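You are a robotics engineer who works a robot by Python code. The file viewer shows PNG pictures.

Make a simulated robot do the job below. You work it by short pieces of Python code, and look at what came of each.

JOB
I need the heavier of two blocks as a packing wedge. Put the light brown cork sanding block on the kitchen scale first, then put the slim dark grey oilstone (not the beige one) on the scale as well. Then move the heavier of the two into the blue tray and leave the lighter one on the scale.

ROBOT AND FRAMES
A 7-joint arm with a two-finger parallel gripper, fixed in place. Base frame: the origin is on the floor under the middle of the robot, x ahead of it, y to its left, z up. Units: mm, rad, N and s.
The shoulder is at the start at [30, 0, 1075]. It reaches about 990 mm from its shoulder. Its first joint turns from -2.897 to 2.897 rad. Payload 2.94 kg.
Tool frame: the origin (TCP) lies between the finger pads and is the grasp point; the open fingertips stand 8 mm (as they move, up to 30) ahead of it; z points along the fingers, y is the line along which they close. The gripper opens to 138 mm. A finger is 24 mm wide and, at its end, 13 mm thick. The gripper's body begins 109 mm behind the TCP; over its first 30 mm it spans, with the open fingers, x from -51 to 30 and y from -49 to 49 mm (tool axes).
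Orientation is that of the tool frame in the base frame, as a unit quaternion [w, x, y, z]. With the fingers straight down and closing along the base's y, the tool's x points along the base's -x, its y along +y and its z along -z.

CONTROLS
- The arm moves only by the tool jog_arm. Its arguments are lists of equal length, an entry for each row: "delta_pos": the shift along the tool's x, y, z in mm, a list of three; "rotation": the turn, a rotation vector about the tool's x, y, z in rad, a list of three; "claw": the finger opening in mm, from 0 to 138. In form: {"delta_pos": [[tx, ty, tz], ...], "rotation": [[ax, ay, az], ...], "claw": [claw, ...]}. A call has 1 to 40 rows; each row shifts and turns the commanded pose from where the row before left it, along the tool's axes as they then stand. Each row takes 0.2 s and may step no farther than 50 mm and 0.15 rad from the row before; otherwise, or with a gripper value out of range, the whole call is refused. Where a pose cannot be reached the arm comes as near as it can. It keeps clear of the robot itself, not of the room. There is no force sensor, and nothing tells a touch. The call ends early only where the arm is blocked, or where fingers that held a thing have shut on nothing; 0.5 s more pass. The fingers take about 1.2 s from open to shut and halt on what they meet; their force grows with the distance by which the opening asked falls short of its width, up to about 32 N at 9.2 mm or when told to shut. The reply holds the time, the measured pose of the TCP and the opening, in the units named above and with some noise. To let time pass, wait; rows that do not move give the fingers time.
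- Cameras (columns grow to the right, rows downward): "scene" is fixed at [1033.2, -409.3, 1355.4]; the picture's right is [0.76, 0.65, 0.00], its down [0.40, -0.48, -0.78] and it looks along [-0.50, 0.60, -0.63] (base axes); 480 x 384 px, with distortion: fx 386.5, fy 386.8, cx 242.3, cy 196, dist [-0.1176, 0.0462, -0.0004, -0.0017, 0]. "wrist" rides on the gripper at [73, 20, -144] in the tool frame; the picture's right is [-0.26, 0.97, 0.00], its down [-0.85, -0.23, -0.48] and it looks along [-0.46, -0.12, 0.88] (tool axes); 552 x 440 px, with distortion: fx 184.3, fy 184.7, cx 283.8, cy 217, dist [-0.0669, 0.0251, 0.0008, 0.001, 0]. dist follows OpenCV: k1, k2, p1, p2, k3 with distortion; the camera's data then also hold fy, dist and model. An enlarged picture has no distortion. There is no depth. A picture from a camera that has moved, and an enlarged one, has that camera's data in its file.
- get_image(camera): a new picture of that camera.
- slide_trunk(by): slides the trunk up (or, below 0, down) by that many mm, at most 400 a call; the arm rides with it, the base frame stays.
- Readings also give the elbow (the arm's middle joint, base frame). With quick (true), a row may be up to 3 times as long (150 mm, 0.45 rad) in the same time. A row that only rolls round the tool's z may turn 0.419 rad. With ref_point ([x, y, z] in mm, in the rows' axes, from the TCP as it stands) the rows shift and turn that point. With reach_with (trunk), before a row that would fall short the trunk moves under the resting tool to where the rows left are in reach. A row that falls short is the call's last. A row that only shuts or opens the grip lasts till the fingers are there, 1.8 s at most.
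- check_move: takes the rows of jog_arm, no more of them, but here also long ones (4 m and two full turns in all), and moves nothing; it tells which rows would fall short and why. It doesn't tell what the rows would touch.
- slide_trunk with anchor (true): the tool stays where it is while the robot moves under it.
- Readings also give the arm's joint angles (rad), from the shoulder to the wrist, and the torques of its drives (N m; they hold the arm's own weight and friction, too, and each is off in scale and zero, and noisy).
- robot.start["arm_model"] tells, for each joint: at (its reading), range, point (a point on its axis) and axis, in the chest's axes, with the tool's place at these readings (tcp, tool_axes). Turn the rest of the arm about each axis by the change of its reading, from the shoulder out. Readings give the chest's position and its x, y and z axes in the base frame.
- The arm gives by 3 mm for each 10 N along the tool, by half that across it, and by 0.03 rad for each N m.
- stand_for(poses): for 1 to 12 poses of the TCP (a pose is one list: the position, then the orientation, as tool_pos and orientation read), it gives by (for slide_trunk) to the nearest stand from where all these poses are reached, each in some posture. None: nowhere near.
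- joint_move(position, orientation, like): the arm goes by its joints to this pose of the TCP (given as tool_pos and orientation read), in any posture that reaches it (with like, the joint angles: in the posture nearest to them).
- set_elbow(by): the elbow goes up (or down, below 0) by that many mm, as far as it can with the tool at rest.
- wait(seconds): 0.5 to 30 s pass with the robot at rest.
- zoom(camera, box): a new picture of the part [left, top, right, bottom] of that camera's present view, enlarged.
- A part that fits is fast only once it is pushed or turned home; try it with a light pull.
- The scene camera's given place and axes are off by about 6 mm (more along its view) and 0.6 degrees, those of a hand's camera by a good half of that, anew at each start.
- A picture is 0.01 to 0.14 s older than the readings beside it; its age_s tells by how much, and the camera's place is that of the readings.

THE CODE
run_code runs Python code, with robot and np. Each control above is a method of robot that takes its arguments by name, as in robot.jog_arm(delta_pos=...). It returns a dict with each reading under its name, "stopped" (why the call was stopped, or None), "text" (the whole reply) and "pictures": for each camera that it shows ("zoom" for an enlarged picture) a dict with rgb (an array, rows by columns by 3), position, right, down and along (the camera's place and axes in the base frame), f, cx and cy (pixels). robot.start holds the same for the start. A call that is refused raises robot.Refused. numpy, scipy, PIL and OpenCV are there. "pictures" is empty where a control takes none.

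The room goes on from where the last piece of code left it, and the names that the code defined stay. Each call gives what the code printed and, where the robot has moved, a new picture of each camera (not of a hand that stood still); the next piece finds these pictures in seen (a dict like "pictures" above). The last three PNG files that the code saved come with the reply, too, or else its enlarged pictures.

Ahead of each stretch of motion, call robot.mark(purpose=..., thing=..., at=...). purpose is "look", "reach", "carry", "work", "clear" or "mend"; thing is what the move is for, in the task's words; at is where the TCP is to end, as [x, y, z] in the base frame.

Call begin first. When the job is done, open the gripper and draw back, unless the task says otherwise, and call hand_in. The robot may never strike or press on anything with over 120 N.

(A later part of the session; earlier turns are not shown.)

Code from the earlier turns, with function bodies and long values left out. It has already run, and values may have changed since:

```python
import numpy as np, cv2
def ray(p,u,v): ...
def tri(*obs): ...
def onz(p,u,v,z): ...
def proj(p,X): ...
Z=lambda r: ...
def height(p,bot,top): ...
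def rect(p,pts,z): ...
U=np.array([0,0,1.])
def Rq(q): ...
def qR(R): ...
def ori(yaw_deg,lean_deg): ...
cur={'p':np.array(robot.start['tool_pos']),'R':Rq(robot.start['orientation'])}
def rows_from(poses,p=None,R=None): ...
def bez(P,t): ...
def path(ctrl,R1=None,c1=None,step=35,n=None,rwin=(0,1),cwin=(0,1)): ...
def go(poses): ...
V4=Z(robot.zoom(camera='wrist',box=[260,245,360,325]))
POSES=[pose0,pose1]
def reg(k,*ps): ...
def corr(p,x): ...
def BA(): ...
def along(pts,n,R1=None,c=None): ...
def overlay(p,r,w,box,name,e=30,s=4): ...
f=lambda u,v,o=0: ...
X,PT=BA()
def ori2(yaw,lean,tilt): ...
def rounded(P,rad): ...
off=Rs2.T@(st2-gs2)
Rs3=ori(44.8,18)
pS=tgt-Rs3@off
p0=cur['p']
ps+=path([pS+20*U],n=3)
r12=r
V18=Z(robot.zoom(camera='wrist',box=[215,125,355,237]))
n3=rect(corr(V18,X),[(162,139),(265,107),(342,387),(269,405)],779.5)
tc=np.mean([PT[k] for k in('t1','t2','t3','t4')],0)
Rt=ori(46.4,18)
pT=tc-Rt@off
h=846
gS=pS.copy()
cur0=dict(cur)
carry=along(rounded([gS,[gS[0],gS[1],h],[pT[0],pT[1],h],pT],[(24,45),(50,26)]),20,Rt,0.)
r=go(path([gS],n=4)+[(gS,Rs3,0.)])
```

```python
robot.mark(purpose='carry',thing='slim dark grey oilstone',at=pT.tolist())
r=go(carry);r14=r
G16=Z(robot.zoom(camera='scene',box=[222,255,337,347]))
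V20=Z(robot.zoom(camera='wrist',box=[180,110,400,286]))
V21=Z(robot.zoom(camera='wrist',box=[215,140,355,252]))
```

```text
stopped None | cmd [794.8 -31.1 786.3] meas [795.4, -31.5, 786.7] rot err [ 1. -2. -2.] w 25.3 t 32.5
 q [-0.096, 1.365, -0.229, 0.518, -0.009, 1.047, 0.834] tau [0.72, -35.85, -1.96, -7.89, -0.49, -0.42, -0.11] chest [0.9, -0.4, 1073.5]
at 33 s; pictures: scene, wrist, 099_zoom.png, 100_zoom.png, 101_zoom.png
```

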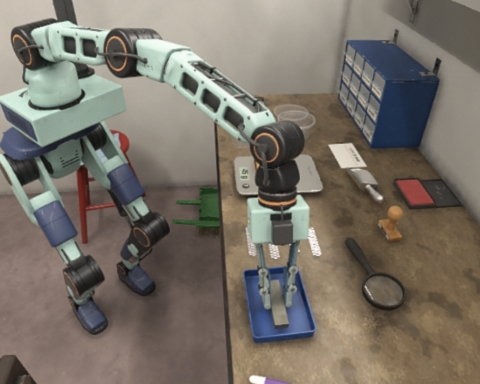

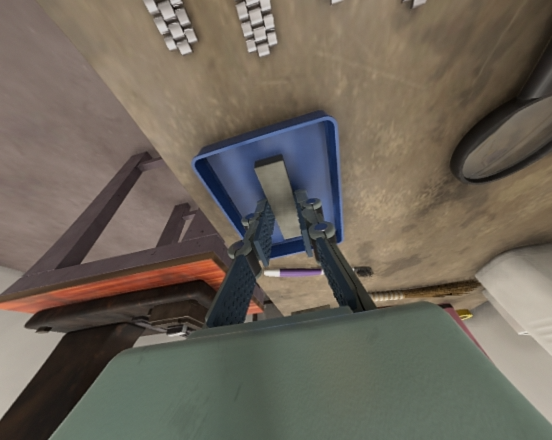

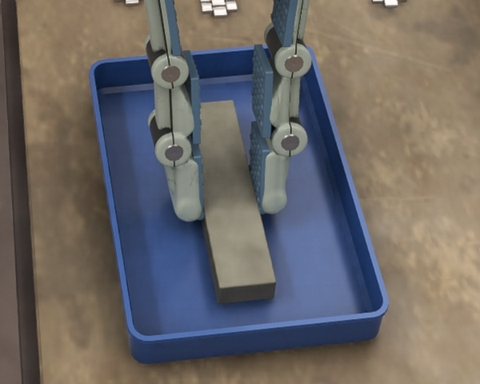

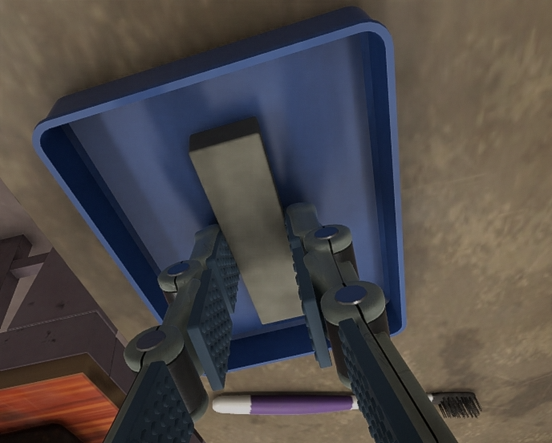

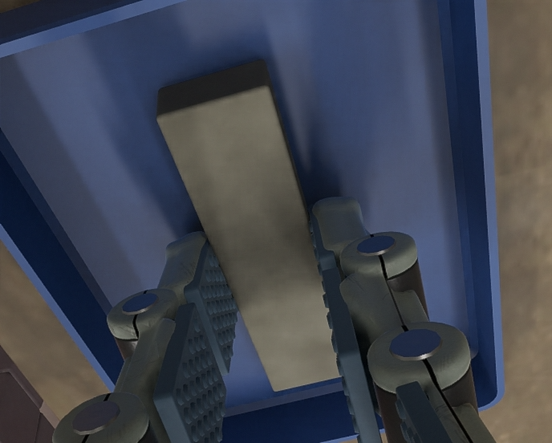

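```python
POSES.append((np.array(r14['tool_pos']),Rq(r14['orientation'])));reg(7,V20,V21);reg(None,G16)
c=lambda p:corr(p,X)
print('rim',tri((c(V20),35,133),(c(G16),92,63),(c(V4),93,246)),tri((c(V20),386,23),(c(G16),310,47),(c(V4),407,178)))
print('floor',tri((c(V20),370,40),(c(V4),393,182)))
# floor/wall lines seen from two cameras: find the height where they agree
for z in (748,750,752,754,756):
    a=Rt[:,1]
    print(z,[round(float(onz(c(p),u,v,z)@a),1) for p,u,v in((V20,70,128),(V20,150,275),(G16,113,205),(G16,133,320),(V20,371,60),(V20,386,280),(G16,325,180),(G16,368,305))])
print('stone bottom',r14['tool_pos'][2]-33.3)
```

```text
rim (array([710.6, -24.1, 771.5]), [1.7, 1.2, 0.5]) (array([783.9,  53.8, 771.2]), [1.0, 0.4, 0.7])
floor (array([783.1,  48.6, 769.8]), [1.0, 1.0])
748 [473.6, 468.7, 474.5, 476.2, 580.9, 580.7, 575.1, 579.1]
750 [474.6, 469.8, 474.3, 476.0, 580.5, 580.2, 574.6, 578.6]
752 [475.5, 470.8, 474.2, 475.8, 580.0, 579.8, 574.1, 578.1]
754 [476.5, 471.8, 474.0, 475.6, 579.6, 579.3, 573.5, 577.5]
756 [477.5, 472.8, 473.8, 475.4, 579.1, 578.9, 573.0, 577.0]
stone bottom 753.4000000000001
at 33 s; pictures: none, as the robot has not moved
```

```python
end=np.array([680,-40,900.])
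robot.mark(purpose='clear',thing='slim dark grey oilstone',at=end.tolist())
ps=[(pT,Rt,46.)]+along(rounded([pT,pT+85*U,end],[(45,55)]),10,Rt,46.)
ps=[(p,R,46. if p[2]<850 else 90.) for p,R,_ in ps]
ck=robot.check_move(**rows_from(ps))['text'];print(ck);assert 'every row' in ck
r=go(ps)
E1=Z(robot.zoom(camera='scene',box=[228,135,333,219]))
E2=Z(robot.zoom(camera='scene',box=[200,200,430,384]))
E3=Z(robot.zoom(camera='scene',box=[200,40,480,264]))
```

```text
every row is in reach
stopped None | cmd [680. -40. 900.] meas [679.8, -41.5, 899.1] rot err [-0. -1.  3.] w 90.0 t 35.6
 q [-0.195, 0.773, -0.269, 1.367, -0.045, 0.794, 0.815] tau [-0.49, -28.12, -2.15, -7.16, -0.3, -0.31, -0.01] chest [0.9, -0.5, 1073.5]
at 36 s; pictures: scene, wrist, 105_zoom.png, 106_zoom.png, 107_zoom.png
```

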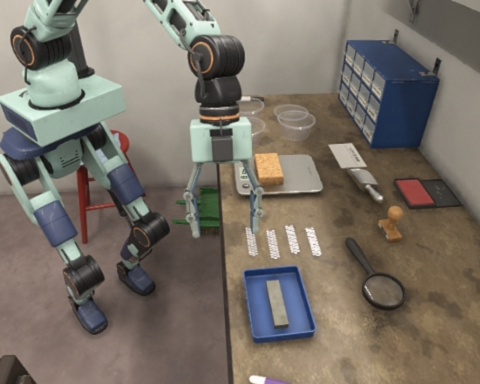

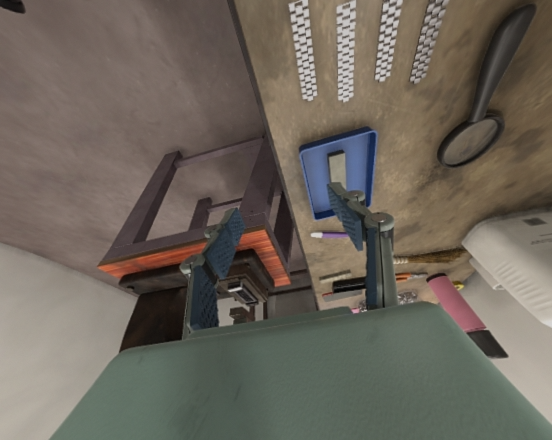

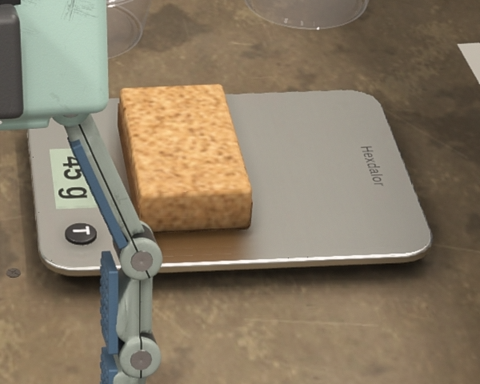

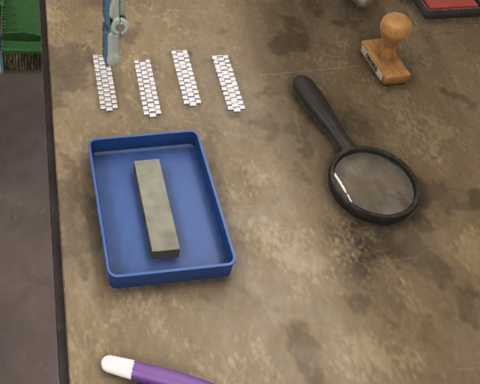

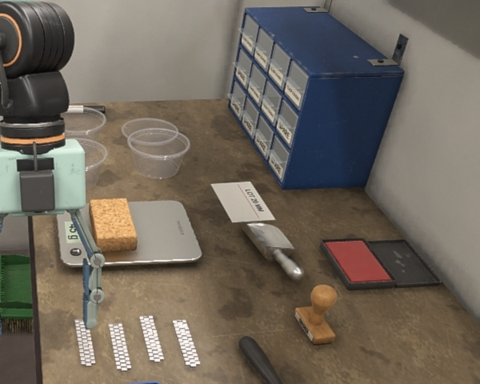

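```python
E4=Z(robot.zoom(camera='wrist',box=[240,140,440,300]))
E5=Z(robot.zoom(camera='wrist',box=[300,255,380,319]))
```

```text
at 36 s; pictures: 109_zoom.png, 110_zoom.png
```

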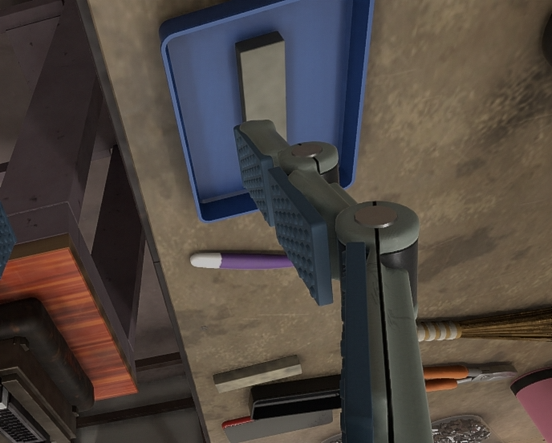

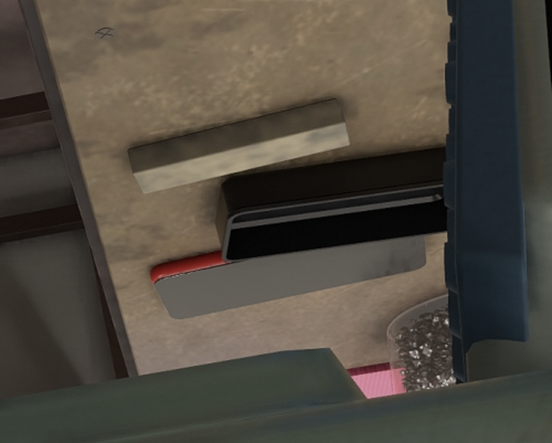

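Request:
hand_in()

```text
Handed in.
```

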